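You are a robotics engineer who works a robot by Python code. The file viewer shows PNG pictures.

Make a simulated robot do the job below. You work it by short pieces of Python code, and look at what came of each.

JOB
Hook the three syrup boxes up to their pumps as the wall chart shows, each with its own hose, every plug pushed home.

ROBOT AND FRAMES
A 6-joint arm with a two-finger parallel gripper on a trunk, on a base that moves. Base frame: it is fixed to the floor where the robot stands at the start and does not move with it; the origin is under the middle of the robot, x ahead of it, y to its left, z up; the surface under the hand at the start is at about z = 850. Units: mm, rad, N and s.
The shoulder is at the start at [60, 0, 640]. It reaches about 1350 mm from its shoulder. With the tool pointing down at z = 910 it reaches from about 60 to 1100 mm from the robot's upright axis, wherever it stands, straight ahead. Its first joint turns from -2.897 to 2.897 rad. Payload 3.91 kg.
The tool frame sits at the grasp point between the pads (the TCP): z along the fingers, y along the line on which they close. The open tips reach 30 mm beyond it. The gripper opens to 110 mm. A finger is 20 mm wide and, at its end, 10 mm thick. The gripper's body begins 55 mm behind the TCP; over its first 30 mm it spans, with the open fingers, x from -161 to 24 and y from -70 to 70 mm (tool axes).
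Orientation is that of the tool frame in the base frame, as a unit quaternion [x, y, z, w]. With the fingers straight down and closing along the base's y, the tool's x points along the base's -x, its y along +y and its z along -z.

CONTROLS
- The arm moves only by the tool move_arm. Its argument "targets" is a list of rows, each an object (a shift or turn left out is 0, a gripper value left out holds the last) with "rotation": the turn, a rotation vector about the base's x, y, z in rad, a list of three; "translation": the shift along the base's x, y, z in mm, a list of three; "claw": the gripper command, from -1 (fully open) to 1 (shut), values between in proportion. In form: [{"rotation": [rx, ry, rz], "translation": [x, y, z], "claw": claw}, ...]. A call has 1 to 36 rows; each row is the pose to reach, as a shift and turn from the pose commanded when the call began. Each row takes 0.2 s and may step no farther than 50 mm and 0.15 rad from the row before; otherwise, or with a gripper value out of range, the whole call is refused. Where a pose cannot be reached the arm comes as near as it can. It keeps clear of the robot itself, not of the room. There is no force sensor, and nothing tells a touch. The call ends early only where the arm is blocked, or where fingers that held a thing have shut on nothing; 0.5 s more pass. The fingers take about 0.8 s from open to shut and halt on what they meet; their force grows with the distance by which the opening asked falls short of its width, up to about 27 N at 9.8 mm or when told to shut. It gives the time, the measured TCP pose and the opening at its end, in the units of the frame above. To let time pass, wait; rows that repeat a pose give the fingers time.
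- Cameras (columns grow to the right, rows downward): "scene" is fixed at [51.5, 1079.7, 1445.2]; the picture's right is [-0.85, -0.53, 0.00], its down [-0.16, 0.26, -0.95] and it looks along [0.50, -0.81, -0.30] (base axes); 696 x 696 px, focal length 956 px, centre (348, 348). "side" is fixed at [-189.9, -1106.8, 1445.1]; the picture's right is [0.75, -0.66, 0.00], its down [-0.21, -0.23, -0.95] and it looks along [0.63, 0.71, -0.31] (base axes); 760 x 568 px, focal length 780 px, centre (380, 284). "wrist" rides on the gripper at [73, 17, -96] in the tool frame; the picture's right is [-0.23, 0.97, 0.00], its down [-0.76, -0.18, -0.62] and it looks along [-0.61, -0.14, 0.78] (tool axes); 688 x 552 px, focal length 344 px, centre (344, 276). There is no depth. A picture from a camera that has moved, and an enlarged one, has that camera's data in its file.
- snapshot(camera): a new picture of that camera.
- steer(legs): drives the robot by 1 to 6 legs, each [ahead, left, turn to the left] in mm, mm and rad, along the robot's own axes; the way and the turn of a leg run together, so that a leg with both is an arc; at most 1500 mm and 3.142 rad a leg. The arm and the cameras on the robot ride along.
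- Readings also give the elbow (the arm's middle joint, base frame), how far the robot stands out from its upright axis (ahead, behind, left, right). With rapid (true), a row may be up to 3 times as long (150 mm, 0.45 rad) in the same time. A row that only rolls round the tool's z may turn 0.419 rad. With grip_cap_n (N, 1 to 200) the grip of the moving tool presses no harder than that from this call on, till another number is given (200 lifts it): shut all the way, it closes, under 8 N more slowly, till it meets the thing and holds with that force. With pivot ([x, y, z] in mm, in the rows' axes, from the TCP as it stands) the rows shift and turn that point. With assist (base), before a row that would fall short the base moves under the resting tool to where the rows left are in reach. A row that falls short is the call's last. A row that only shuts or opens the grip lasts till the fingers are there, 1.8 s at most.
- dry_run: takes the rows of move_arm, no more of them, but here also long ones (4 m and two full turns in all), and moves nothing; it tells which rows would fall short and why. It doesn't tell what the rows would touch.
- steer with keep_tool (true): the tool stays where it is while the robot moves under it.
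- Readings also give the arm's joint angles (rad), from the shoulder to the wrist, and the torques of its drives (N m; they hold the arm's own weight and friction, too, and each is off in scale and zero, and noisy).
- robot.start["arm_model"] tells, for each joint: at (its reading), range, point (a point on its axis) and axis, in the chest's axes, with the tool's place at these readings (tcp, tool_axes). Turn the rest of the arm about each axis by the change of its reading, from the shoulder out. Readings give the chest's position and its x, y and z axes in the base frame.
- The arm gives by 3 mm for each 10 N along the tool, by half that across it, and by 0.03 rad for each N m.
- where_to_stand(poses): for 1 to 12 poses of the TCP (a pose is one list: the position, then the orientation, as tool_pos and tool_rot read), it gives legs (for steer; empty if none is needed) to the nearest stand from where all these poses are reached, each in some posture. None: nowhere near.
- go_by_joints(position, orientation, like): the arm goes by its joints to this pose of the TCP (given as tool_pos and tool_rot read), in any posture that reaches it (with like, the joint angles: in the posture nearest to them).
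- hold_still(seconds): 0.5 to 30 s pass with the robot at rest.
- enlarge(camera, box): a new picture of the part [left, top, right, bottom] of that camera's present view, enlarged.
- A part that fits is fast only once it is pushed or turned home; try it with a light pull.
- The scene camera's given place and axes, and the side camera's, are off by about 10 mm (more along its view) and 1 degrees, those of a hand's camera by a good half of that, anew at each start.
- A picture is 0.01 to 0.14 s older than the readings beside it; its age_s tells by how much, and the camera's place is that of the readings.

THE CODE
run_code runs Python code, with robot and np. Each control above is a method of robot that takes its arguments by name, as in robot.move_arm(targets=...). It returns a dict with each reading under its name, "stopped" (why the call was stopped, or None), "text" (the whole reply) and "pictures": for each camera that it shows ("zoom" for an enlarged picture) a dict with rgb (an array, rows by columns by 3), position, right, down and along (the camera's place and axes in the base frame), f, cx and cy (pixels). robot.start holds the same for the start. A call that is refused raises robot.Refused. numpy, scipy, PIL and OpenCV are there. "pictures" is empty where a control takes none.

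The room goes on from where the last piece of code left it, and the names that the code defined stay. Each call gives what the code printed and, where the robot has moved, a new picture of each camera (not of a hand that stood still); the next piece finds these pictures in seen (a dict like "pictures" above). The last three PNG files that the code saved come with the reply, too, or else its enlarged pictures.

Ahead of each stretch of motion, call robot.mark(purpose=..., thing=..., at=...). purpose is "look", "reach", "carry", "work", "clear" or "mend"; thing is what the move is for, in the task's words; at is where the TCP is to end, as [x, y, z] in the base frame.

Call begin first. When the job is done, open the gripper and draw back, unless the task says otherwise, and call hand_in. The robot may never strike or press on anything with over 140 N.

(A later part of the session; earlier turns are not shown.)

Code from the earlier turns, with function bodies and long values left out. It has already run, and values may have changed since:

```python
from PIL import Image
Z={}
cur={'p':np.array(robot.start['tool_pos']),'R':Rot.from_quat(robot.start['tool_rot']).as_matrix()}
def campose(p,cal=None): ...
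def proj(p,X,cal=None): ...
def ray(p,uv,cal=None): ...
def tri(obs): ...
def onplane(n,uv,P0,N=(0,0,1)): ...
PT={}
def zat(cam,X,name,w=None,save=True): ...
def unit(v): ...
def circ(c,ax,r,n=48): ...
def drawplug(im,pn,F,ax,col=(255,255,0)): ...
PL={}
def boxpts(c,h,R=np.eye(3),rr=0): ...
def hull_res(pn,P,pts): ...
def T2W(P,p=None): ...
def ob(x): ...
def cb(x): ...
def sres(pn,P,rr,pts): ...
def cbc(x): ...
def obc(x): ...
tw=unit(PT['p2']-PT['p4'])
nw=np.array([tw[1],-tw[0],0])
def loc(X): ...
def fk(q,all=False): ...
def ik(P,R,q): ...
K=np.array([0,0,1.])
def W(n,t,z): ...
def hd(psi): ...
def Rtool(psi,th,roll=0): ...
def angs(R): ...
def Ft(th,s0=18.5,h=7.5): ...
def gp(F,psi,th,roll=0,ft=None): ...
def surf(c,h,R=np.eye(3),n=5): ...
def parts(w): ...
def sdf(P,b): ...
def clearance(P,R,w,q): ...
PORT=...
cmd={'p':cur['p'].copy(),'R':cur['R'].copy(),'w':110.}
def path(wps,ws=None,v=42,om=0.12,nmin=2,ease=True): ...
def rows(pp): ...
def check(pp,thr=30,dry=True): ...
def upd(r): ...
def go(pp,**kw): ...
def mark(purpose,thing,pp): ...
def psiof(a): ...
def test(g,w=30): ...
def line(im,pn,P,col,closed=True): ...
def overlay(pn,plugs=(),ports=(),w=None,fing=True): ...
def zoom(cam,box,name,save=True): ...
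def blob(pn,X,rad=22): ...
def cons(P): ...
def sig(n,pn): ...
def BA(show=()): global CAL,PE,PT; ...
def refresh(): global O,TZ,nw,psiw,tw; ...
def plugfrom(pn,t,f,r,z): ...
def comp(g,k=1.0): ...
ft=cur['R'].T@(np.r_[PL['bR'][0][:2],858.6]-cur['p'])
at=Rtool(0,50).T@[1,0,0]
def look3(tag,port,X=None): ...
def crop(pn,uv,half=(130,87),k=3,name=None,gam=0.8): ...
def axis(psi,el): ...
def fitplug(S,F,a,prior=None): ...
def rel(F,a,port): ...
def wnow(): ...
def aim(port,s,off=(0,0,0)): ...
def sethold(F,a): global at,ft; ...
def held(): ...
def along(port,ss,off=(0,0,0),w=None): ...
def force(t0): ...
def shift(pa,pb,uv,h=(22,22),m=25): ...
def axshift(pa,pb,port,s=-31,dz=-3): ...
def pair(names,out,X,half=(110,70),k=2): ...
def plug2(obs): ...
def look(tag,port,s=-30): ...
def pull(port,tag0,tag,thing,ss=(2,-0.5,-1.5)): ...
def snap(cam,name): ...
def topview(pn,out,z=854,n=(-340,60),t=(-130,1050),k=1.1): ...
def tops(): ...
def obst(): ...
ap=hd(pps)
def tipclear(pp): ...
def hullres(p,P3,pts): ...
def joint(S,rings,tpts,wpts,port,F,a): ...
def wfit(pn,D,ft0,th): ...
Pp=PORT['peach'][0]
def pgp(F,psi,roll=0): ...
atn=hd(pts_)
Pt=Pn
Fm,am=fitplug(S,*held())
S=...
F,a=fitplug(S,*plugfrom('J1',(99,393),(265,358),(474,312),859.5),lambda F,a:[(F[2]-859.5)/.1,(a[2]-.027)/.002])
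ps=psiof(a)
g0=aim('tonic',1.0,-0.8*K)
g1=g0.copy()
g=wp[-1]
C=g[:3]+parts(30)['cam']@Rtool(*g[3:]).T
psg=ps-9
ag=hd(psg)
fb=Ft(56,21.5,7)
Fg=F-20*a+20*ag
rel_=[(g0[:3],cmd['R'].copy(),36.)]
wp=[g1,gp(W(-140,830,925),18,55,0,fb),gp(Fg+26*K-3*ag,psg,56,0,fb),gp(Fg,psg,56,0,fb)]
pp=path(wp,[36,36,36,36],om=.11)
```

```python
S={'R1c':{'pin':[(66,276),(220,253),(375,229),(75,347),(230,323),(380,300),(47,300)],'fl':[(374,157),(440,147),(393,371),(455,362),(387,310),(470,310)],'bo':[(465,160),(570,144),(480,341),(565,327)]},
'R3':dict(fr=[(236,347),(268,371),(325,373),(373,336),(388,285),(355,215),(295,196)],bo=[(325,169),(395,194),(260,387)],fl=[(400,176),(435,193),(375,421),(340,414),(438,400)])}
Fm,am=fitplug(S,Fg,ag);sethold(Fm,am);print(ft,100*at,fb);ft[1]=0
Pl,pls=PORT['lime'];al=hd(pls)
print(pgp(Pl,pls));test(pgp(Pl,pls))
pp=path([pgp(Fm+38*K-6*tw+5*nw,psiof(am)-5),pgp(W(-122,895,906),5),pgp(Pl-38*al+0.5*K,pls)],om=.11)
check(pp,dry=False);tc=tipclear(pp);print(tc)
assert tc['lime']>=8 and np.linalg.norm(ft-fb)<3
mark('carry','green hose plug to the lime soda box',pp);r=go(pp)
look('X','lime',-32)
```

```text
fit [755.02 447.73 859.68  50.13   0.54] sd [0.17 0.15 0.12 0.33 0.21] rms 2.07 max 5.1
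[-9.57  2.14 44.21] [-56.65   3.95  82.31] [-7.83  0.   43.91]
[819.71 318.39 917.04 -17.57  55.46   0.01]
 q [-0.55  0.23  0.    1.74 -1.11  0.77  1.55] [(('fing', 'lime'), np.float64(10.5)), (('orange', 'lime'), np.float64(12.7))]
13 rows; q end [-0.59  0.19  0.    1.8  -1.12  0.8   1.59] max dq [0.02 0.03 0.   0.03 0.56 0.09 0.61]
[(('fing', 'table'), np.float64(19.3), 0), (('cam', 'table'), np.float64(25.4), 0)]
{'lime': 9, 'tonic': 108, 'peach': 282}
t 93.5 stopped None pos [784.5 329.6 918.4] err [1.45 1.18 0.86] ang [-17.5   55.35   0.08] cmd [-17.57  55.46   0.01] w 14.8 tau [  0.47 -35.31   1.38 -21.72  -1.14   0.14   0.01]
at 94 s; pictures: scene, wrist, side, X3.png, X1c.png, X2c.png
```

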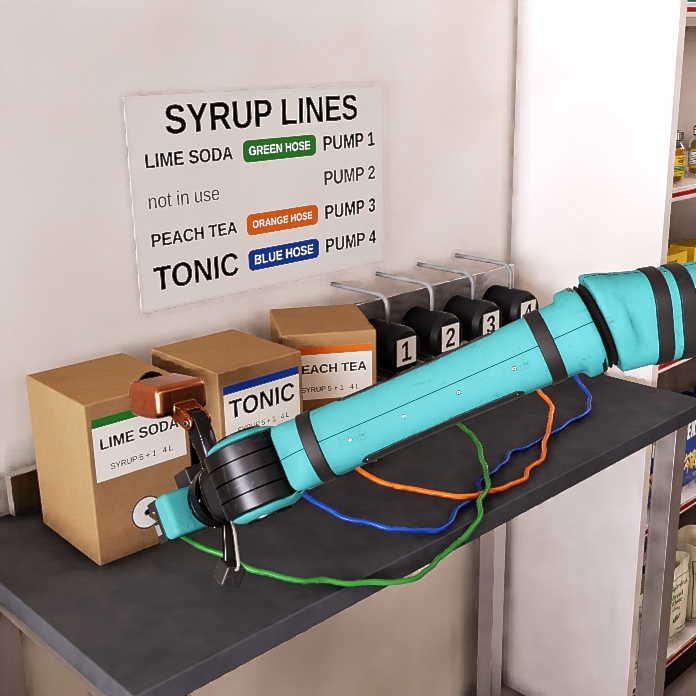

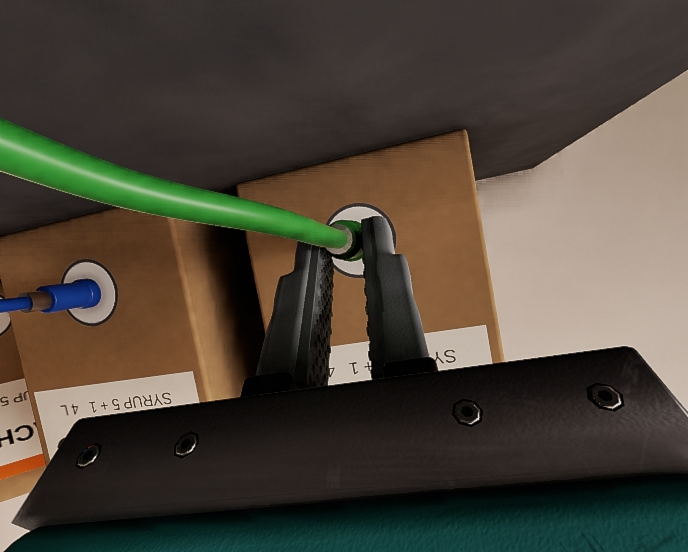

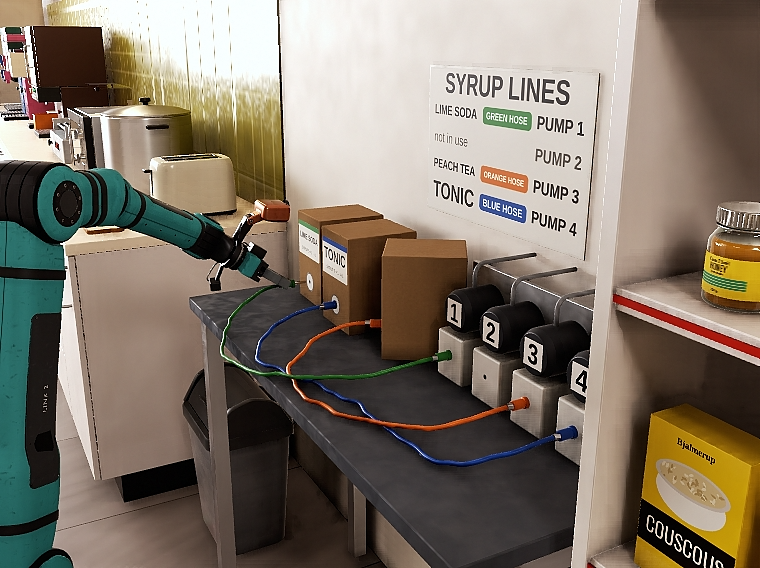

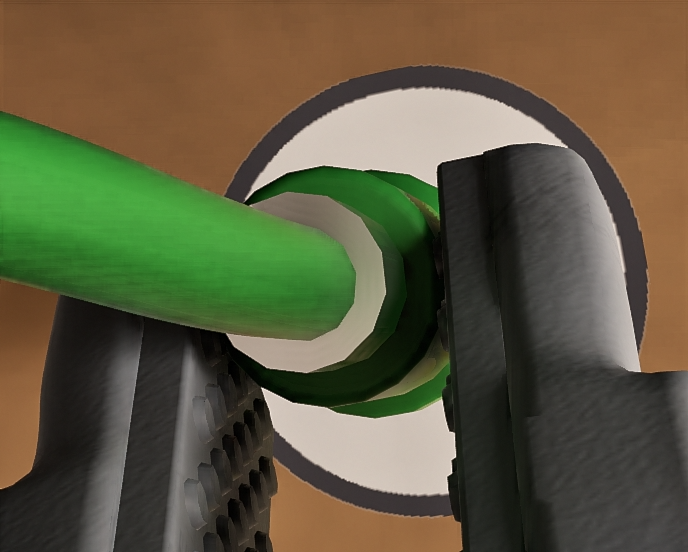

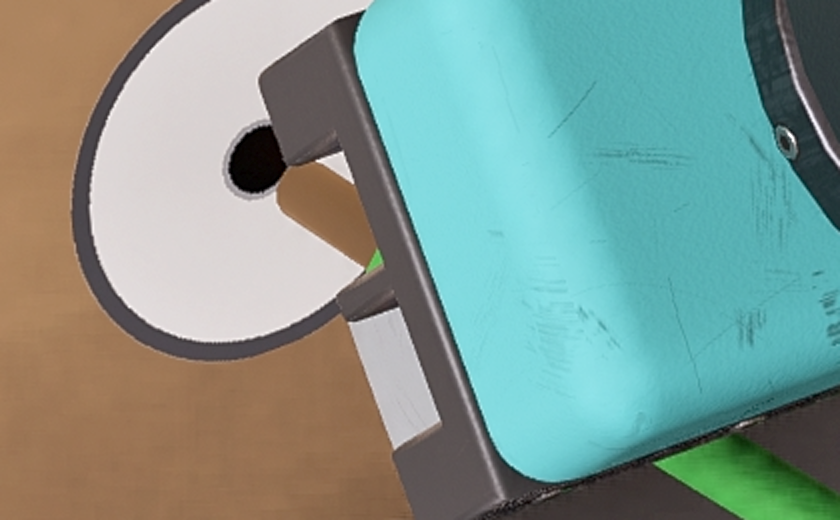

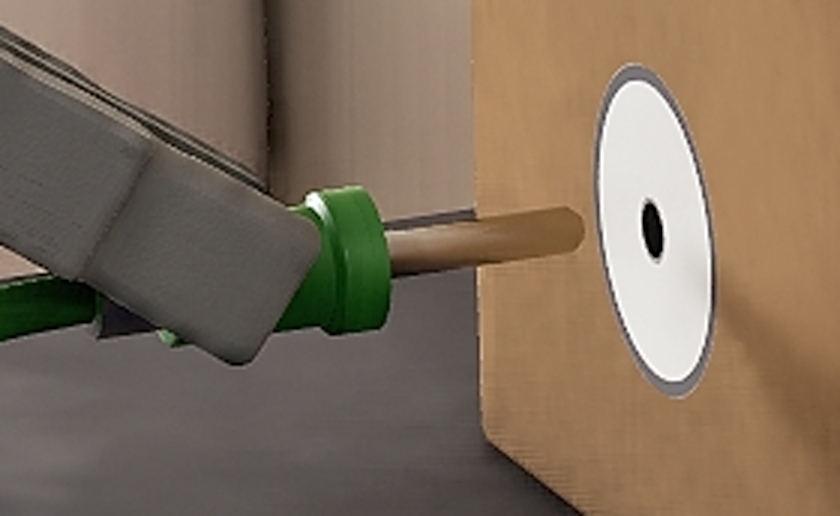

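```python
S={'X1c':dict(pin=[(316,161),(352,184),(287,215),(325,241),(362,267),(276,195)],fl=[(367,270),(378,250)]),
'X2c':dict(pin=[(392,232),(480,219),(565,207),(395,278),(480,266),(570,253),(585,230)],fl=[(355,186),(378,210),(392,280),(378,329),(335,335)],bo=[(180,346),(280,332),(315,327)],fe=[(100,338),(150,331)]),
'X3':dict(fr=[(230,340),(266,368),(325,370),(370,334),(385,280),(352,211),(295,193)],bo=[(325,166),(395,191),(260,385)],fl=[(400,173),(435,188),(375,417),(340,411),(438,398)])}
F2,a2,Pn=joint(S,{'X3':[(228,192),(300,106),(430,65),(550,102),(625,195),(648,285),(420,517),(340,500),(275,457)],'X1c':[(72,205),(110,320),(210,361),(330,316),(180,0),(105,90)],'X2c':[(635,63),(593,170),(718,290),(678,398)]},[],[],'lime',*held())
PORT['lime']=(Pn,pls);Pl=Pn;rel(F2,a2,'lime')
del S['X3'];rel(*fitplug(S,*held()),'lime')
```

```text
tool err [ 0.04 -0.21  1.06 -0.07 -0.22 -0.05] port shift [ 0.45 -0.18 -0.25] ring 21.9816729837163 rms 0.97 max 3.1 sd [0.09 0.1  0.06 0.23 0.14]
vs lime tip (fwd,left,up) [-10.55   1.4    1.29] flange [-39.05   1.8    1.07] yaw -0.8 elev 0.44 | in tool [-8.27  0.08 43.13] [-0.5747, 0.0242, 0.818]
fit [822.89 317.67 900.67 -16.16   0.62] sd [0.1  0.12 0.07 0.33 0.18] rms 1.11 max 3.0
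vs lime tip (fwd,left,up) [-10.54   1.43   1.37] flange [-39.03   1.85   1.06] yaw -0.85 elev 0.62 | in tool [-8.27  0.14 43.15] [-0.5773, 0.0233, 0.8162]
at 94 s; pictures: none, as the robot has not moved
```

```python
sethold(F2,a2);t0=cur['tau'].copy()
zat('side',Pl-15*al,'V2',save=False)
pp=along('lime',[-36,-33,-30,-27,-22,-16,-10,-5,-1,2,4,5.5])
mark('work','green hose plug into the lime soda box',pp)
r=go(pp);print('force',force(t0))
look('M','lime',-15);print('box',shift('V2','M2',proj('V2',PT['lLbr'])))
```

```text
t 96.3 stopped None pos [822.1 315.7 918.9] err [-3.43  1.37  2.11] ang [-16.87  54.9   -0.05] cmd [-16.77  55.02  -0.01] w 14.8 tau [  7.95 -34.33   1.07 -24.    -2.23   0.16   0.06]
force [11.62 -1.97  0.7 ]
box (array([0., 0.]), 0.99)
at 96 s; pictures: scene, wrist, side, M3.png, M1c.png, M2c.png
```

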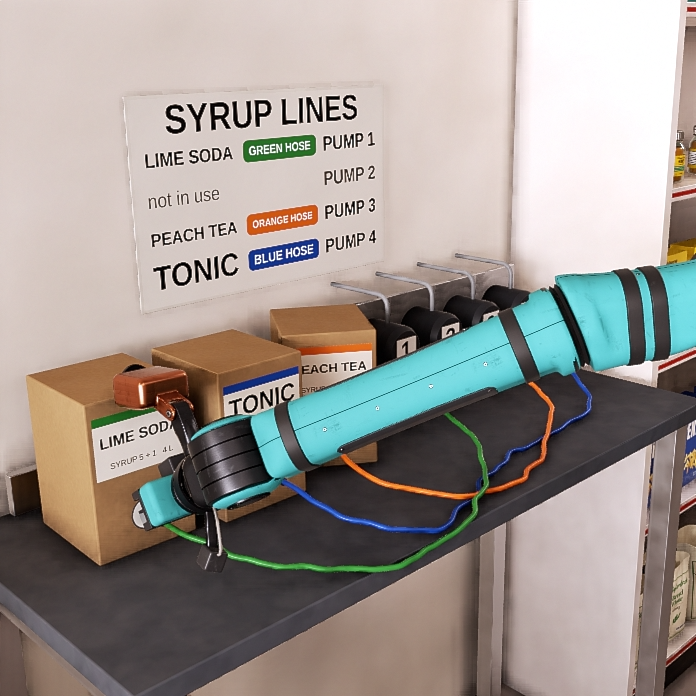

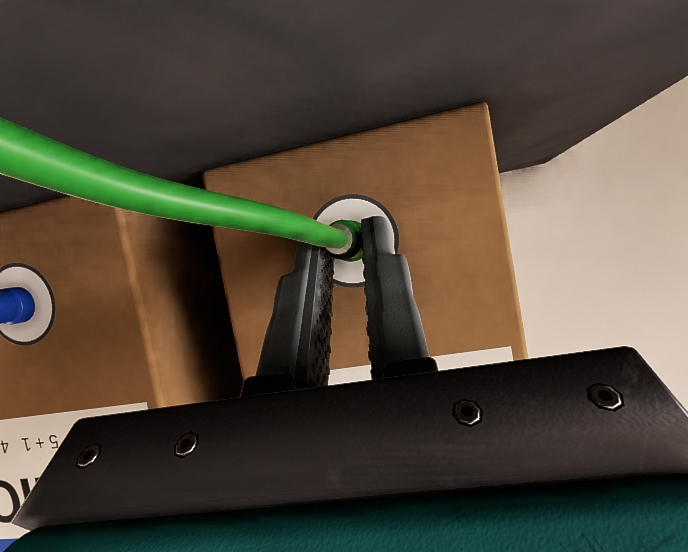

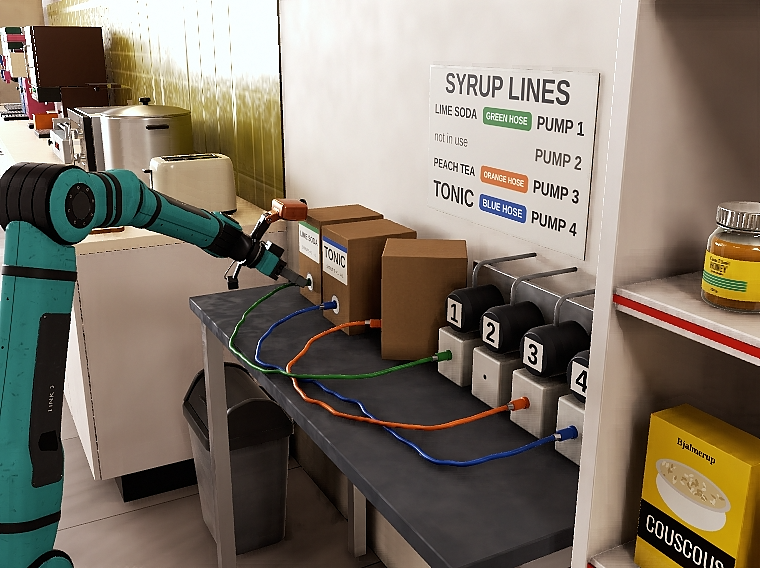

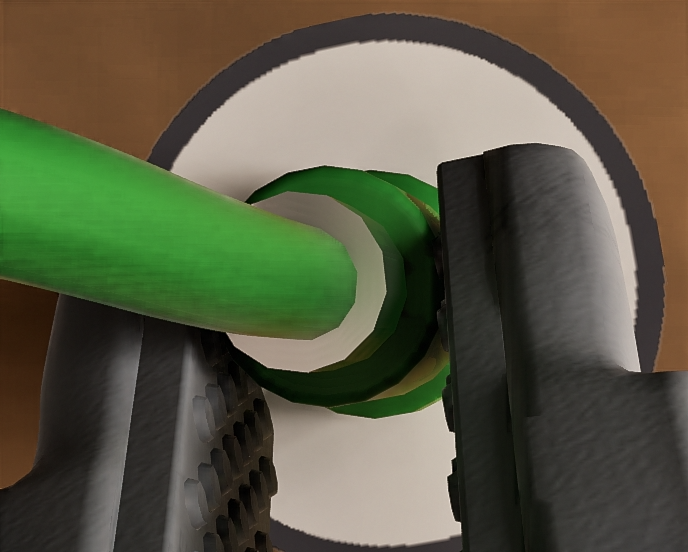

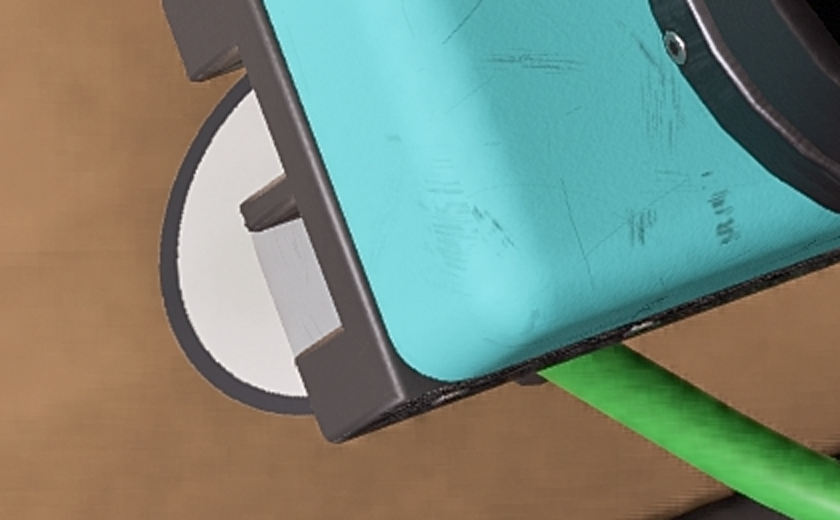

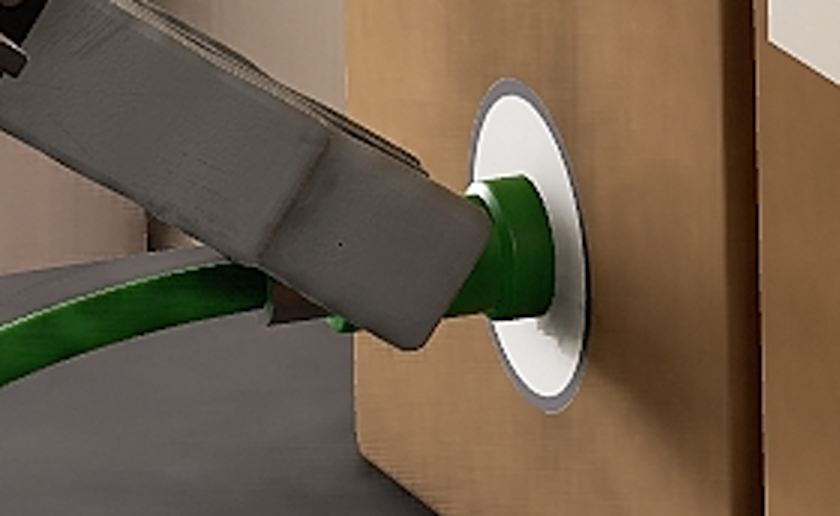

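```python
S={'M2c':dict(fl=[(520,175),(543,200),(555,270),(541,314),(500,320)],bo=[(347,332),(450,318),(480,314)],fe=[(270,325),(320,318)])}
ll=hd(pls+90)
Fm,am=fitplug(S,Pl,al,lambda F,a:[(F-Pl)@ll/.2,a@ll/.01]);rel(Fm,am,'lime')
if (Fm-Pl)@al>-0.2:
    pull('lime','M','N','light pull on green plug in the lime soda box',(2,-0.5,-1.8))
```

```text
fit [859.96 305.6  899.66 -15.25   0.5 ] sd [0.21 0.18 0.13 0.57 0.38] rms 0.59 max 1.1
vs lime tip (fwd,left,up) [28.41  0.03  0.29] flange [-0.09  0.    0.05] yaw 0.06 elev 0.5 | in tool [-6.77  1.34 43.1 ] [-0.5819, 0.0283, 0.8128]
t 97.2 stopped None pos [822.  316.8 917.5] err [3.51 0.54 0.71] ang [-16.51  55.41  -0.03] cmd [-16.77  55.02  -0.01] w 14.7 tau [ -0.97 -37.13   1.09 -17.56   0.36   1.07  -0.12]
force [-9.97 -5.41 -1.31]
(-2.26, 0.99) (-0.17, 0.97)
at 97 s; pictures: scene, wrist, side, cmp.png
```

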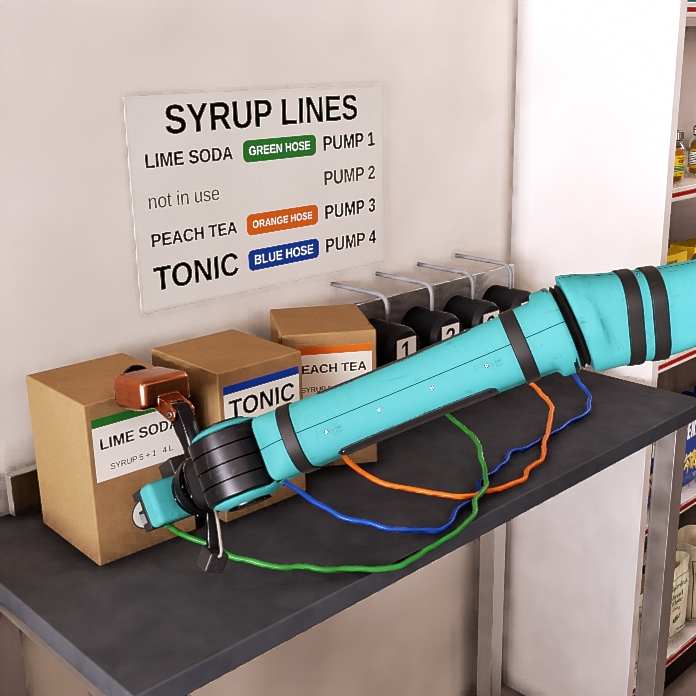

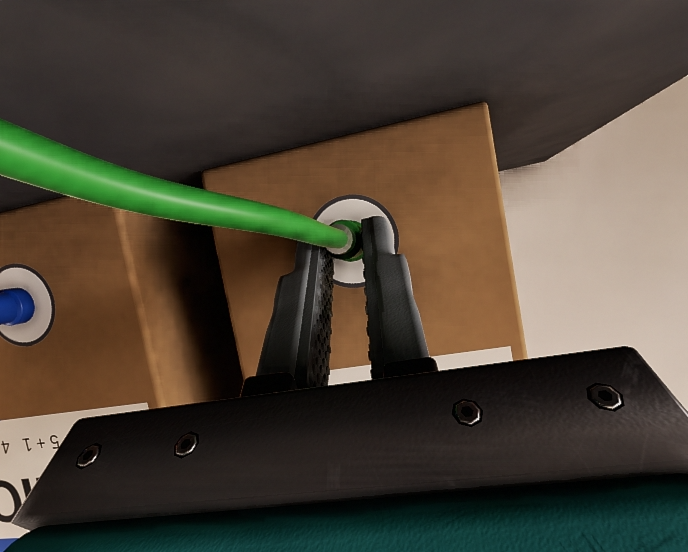

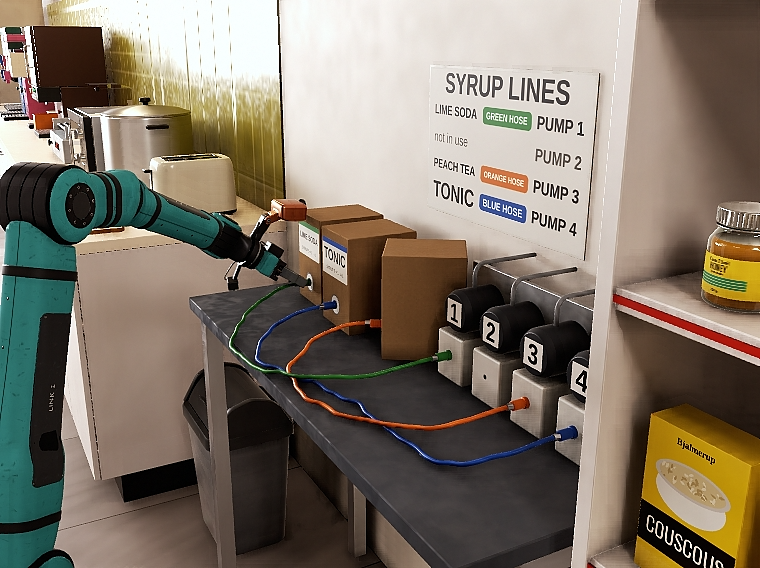

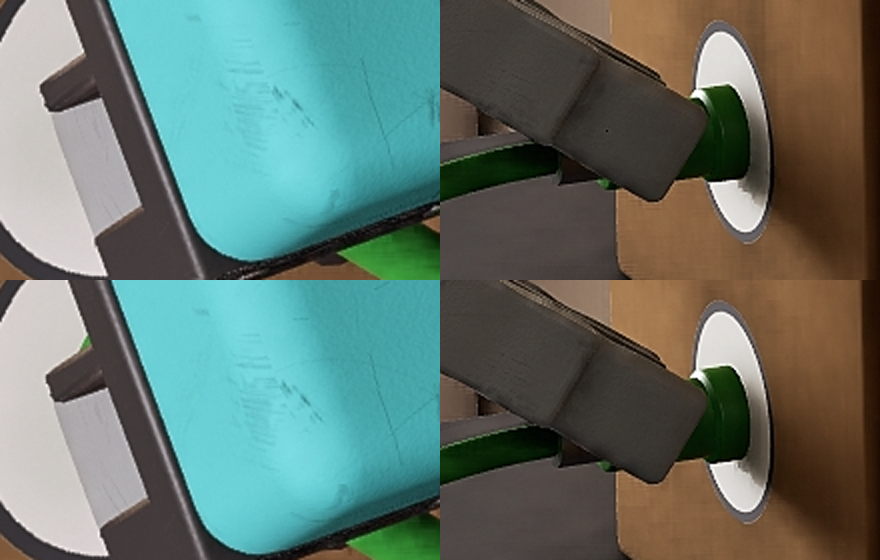

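```python
g0=aim('lime',1.0);rel_=[(g0[:3],cmd['R'].copy(),38.)]
g1=g0.copy();g1[:3]+=32*K-20*al
g2=g0.copy();g2[:3]+=175*K-125*al
mark('clear','green hose plug in the lime soda box',[(g2[:3],)]);r=go(rel_)
pp=path([g1,g2],[42,110]);check(pp,dry=False);r=go(pp)
ims=[]
for cam in('scene','side'):
    row=[]
    for n in['lime','tonic','peach','p1','p3','p4']:
        P,ps=PORT[n];X=P-15*hd(ps);nm='fin_'+cam+n;zat(cam,X,nm,save=False);u,v=proj(nm,X).astype(int)
        row.append(Z[nm]['rgb'][v-130:v+130,u-130:u+130])
    ims.append(row)
Image.fromarray(np.vstack([np.hstack(r[:3]) for r in ims])).resize((1170,780),Image.LANCZOS).save('fa.png')
Image.fromarray(np.vstack([np.hstack(r[3:]) for r in ims])).resize((1170,780),Image.LANCZOS).save('fb.png')
crop('fin_scenepeach',proj('fin_scenepeach',Pp-12*ap),(125,110),3,name='Pc')
```

```text
t 98.0 stopped None pos [821.3 316.6 916.5] err [ 0.11  1.08 -0.29] ang [-16.67  55.17  -0.12] cmd [-16.77  55.02  -0.01] w 37.6 tau [  0.03 -37.18   1.31 -21.33  -1.02   0.01  -0.03]
7 rows; q end [-0.69  0.05  0.    1.65 -0.93  1.02  1.32] max dq [0.03 0.04 0.   0.02 0.04 0.05 0.04]
[(('fing', 'lime'), np.float64(18.5), 0), (('orange', 'lime'), np.float64(21.9), 0)]
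t 100.4 stopped None pos [ 701.4  348.5 1092.8] err [ 0.78 -0.02  1.01] ang [-16.61  55.04  -0.29] cmd [-16.77  55.02  -0.01] w 109.9 tau [ -0.23 -27.92   1.14 -22.32  -1.1   -0.16  -0.09]
at 100 s; pictures: scene, wrist, side, fa.png, fb.png, Pc.png
```

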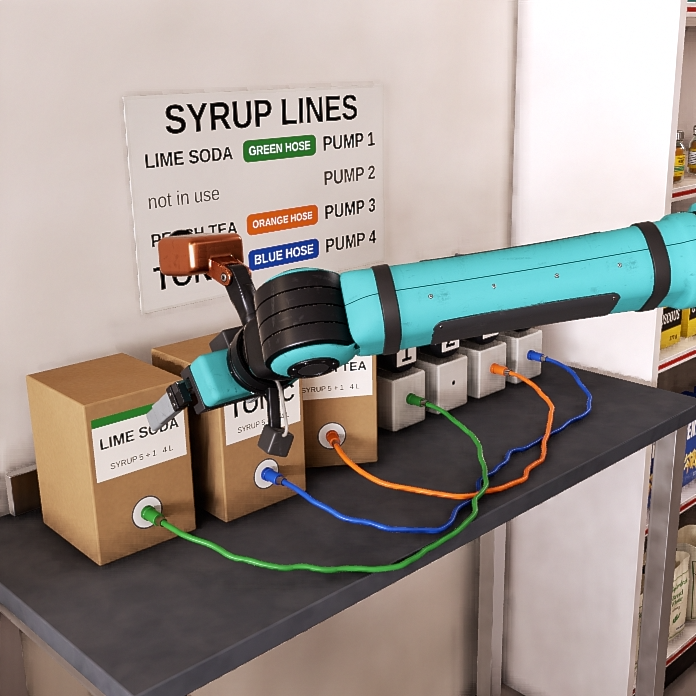

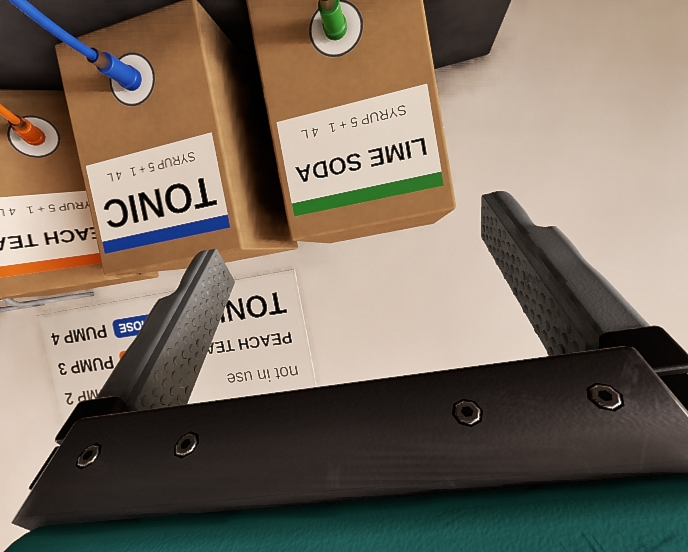

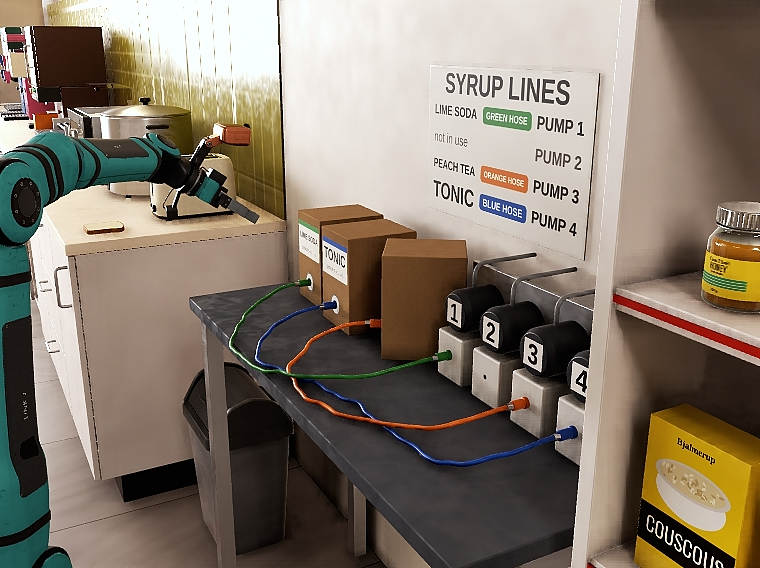

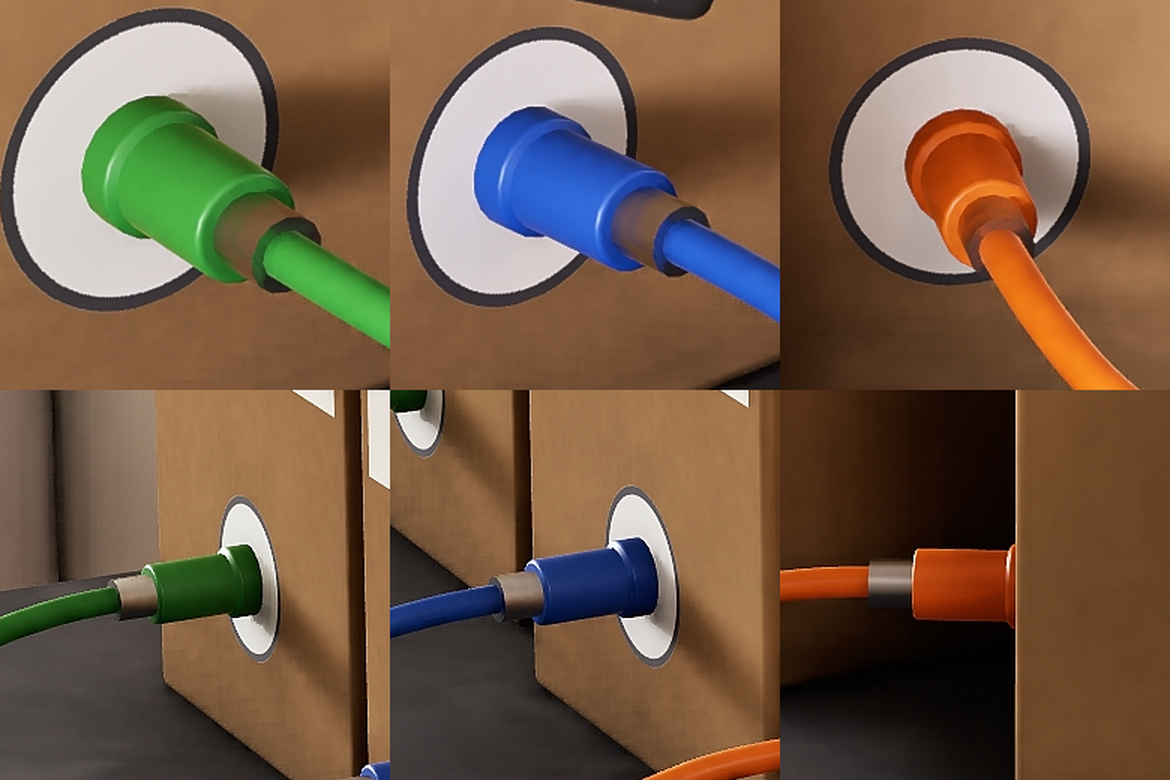

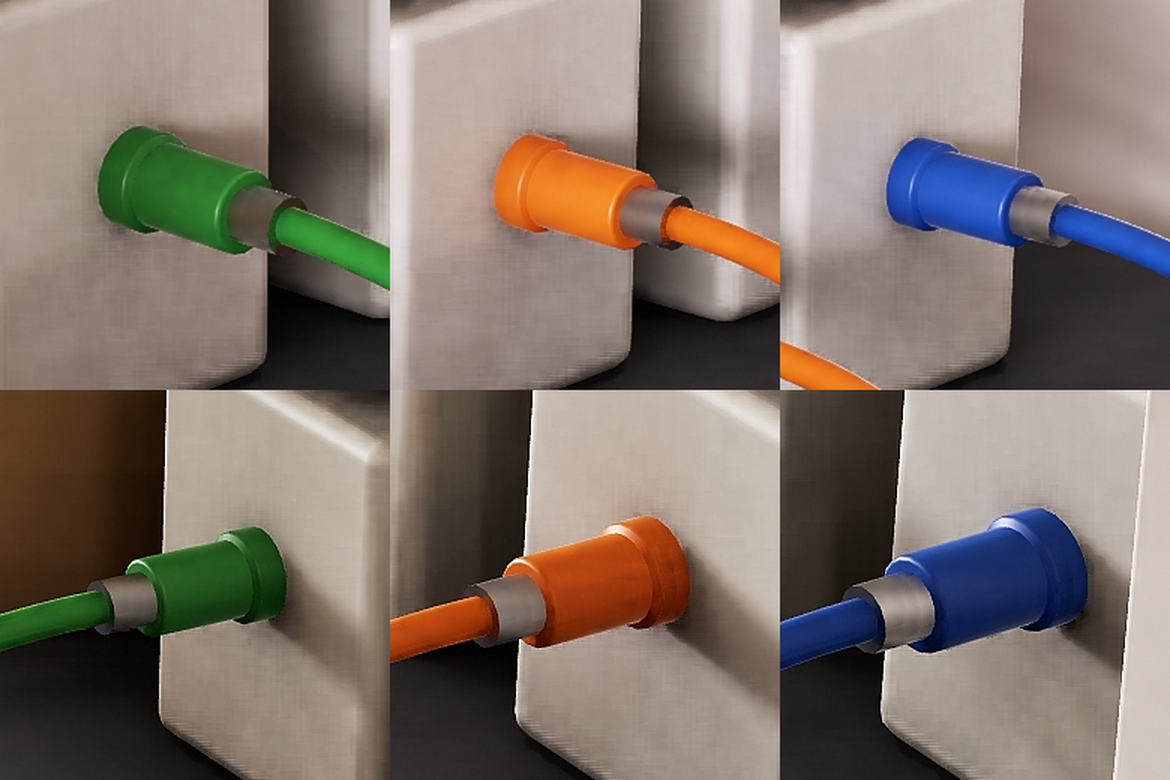

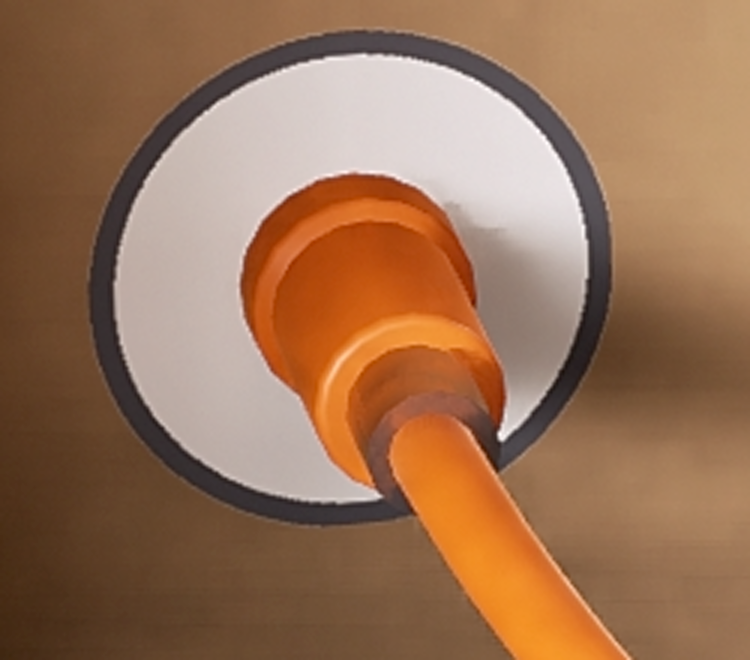

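```python
lp=hd(-46.5+90)
Fm,am=fitplug({'Pc':dict(fl=[(355,173),(300,188),(258,228),(240,285),(410,184),(450,220)],fr=[(368,460),(385,415),(430,391),(478,408),(500,445)])},Pp,ap,lambda F,a:[(F-Pp)@lp/.1,(F-Pp)[2]/.05]);rel(Fm,am,'peach');print(proj('Pc',Pp))
zoom('side',[290,190,530,370],'h2',False)
for n in['lBRT','tBRT','tFRB','pFRB','pBLT']: print(n,shift('h','h2',proj('h',PT[n]),(14,14),8))
```

```text
fit [801.26 -21.98 898.93 -46.2    0.1 ] sd [0.23 0.27 0.05 0.22 0.3 ] rms 0.41 max 1.0
vs peach tip (fwd,left,up) [28.67  0.14  0.05] flange [ 0.17 -0.01  0.  ] yaw 0.3 elev 0.1 | in tool [  44.71 -325.47  277.27] [-0.4978, -0.4937, 0.7131]
[352.31 278.84]
lBRT (array([0., 0.]), 1.0)
tBRT (array([0., 0.]), 1.0)
tFRB (array([0.5 , 0.25]), 0.97)
pFRB (array([0.25, 0.25]), 0.95)
pBLT (array([0., 0.]), 1.0)
at 100 s; pictures: 239_zoom.png
```

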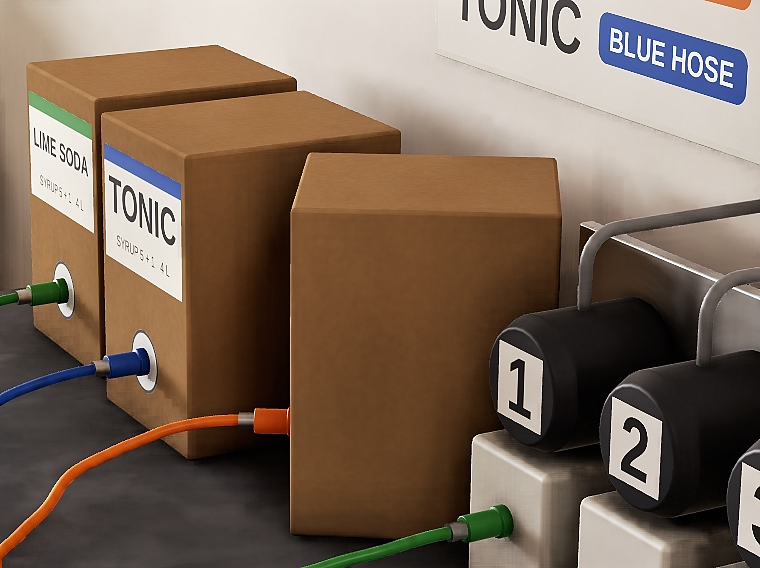

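Request:
hand_in()

```text
Handed in.
```

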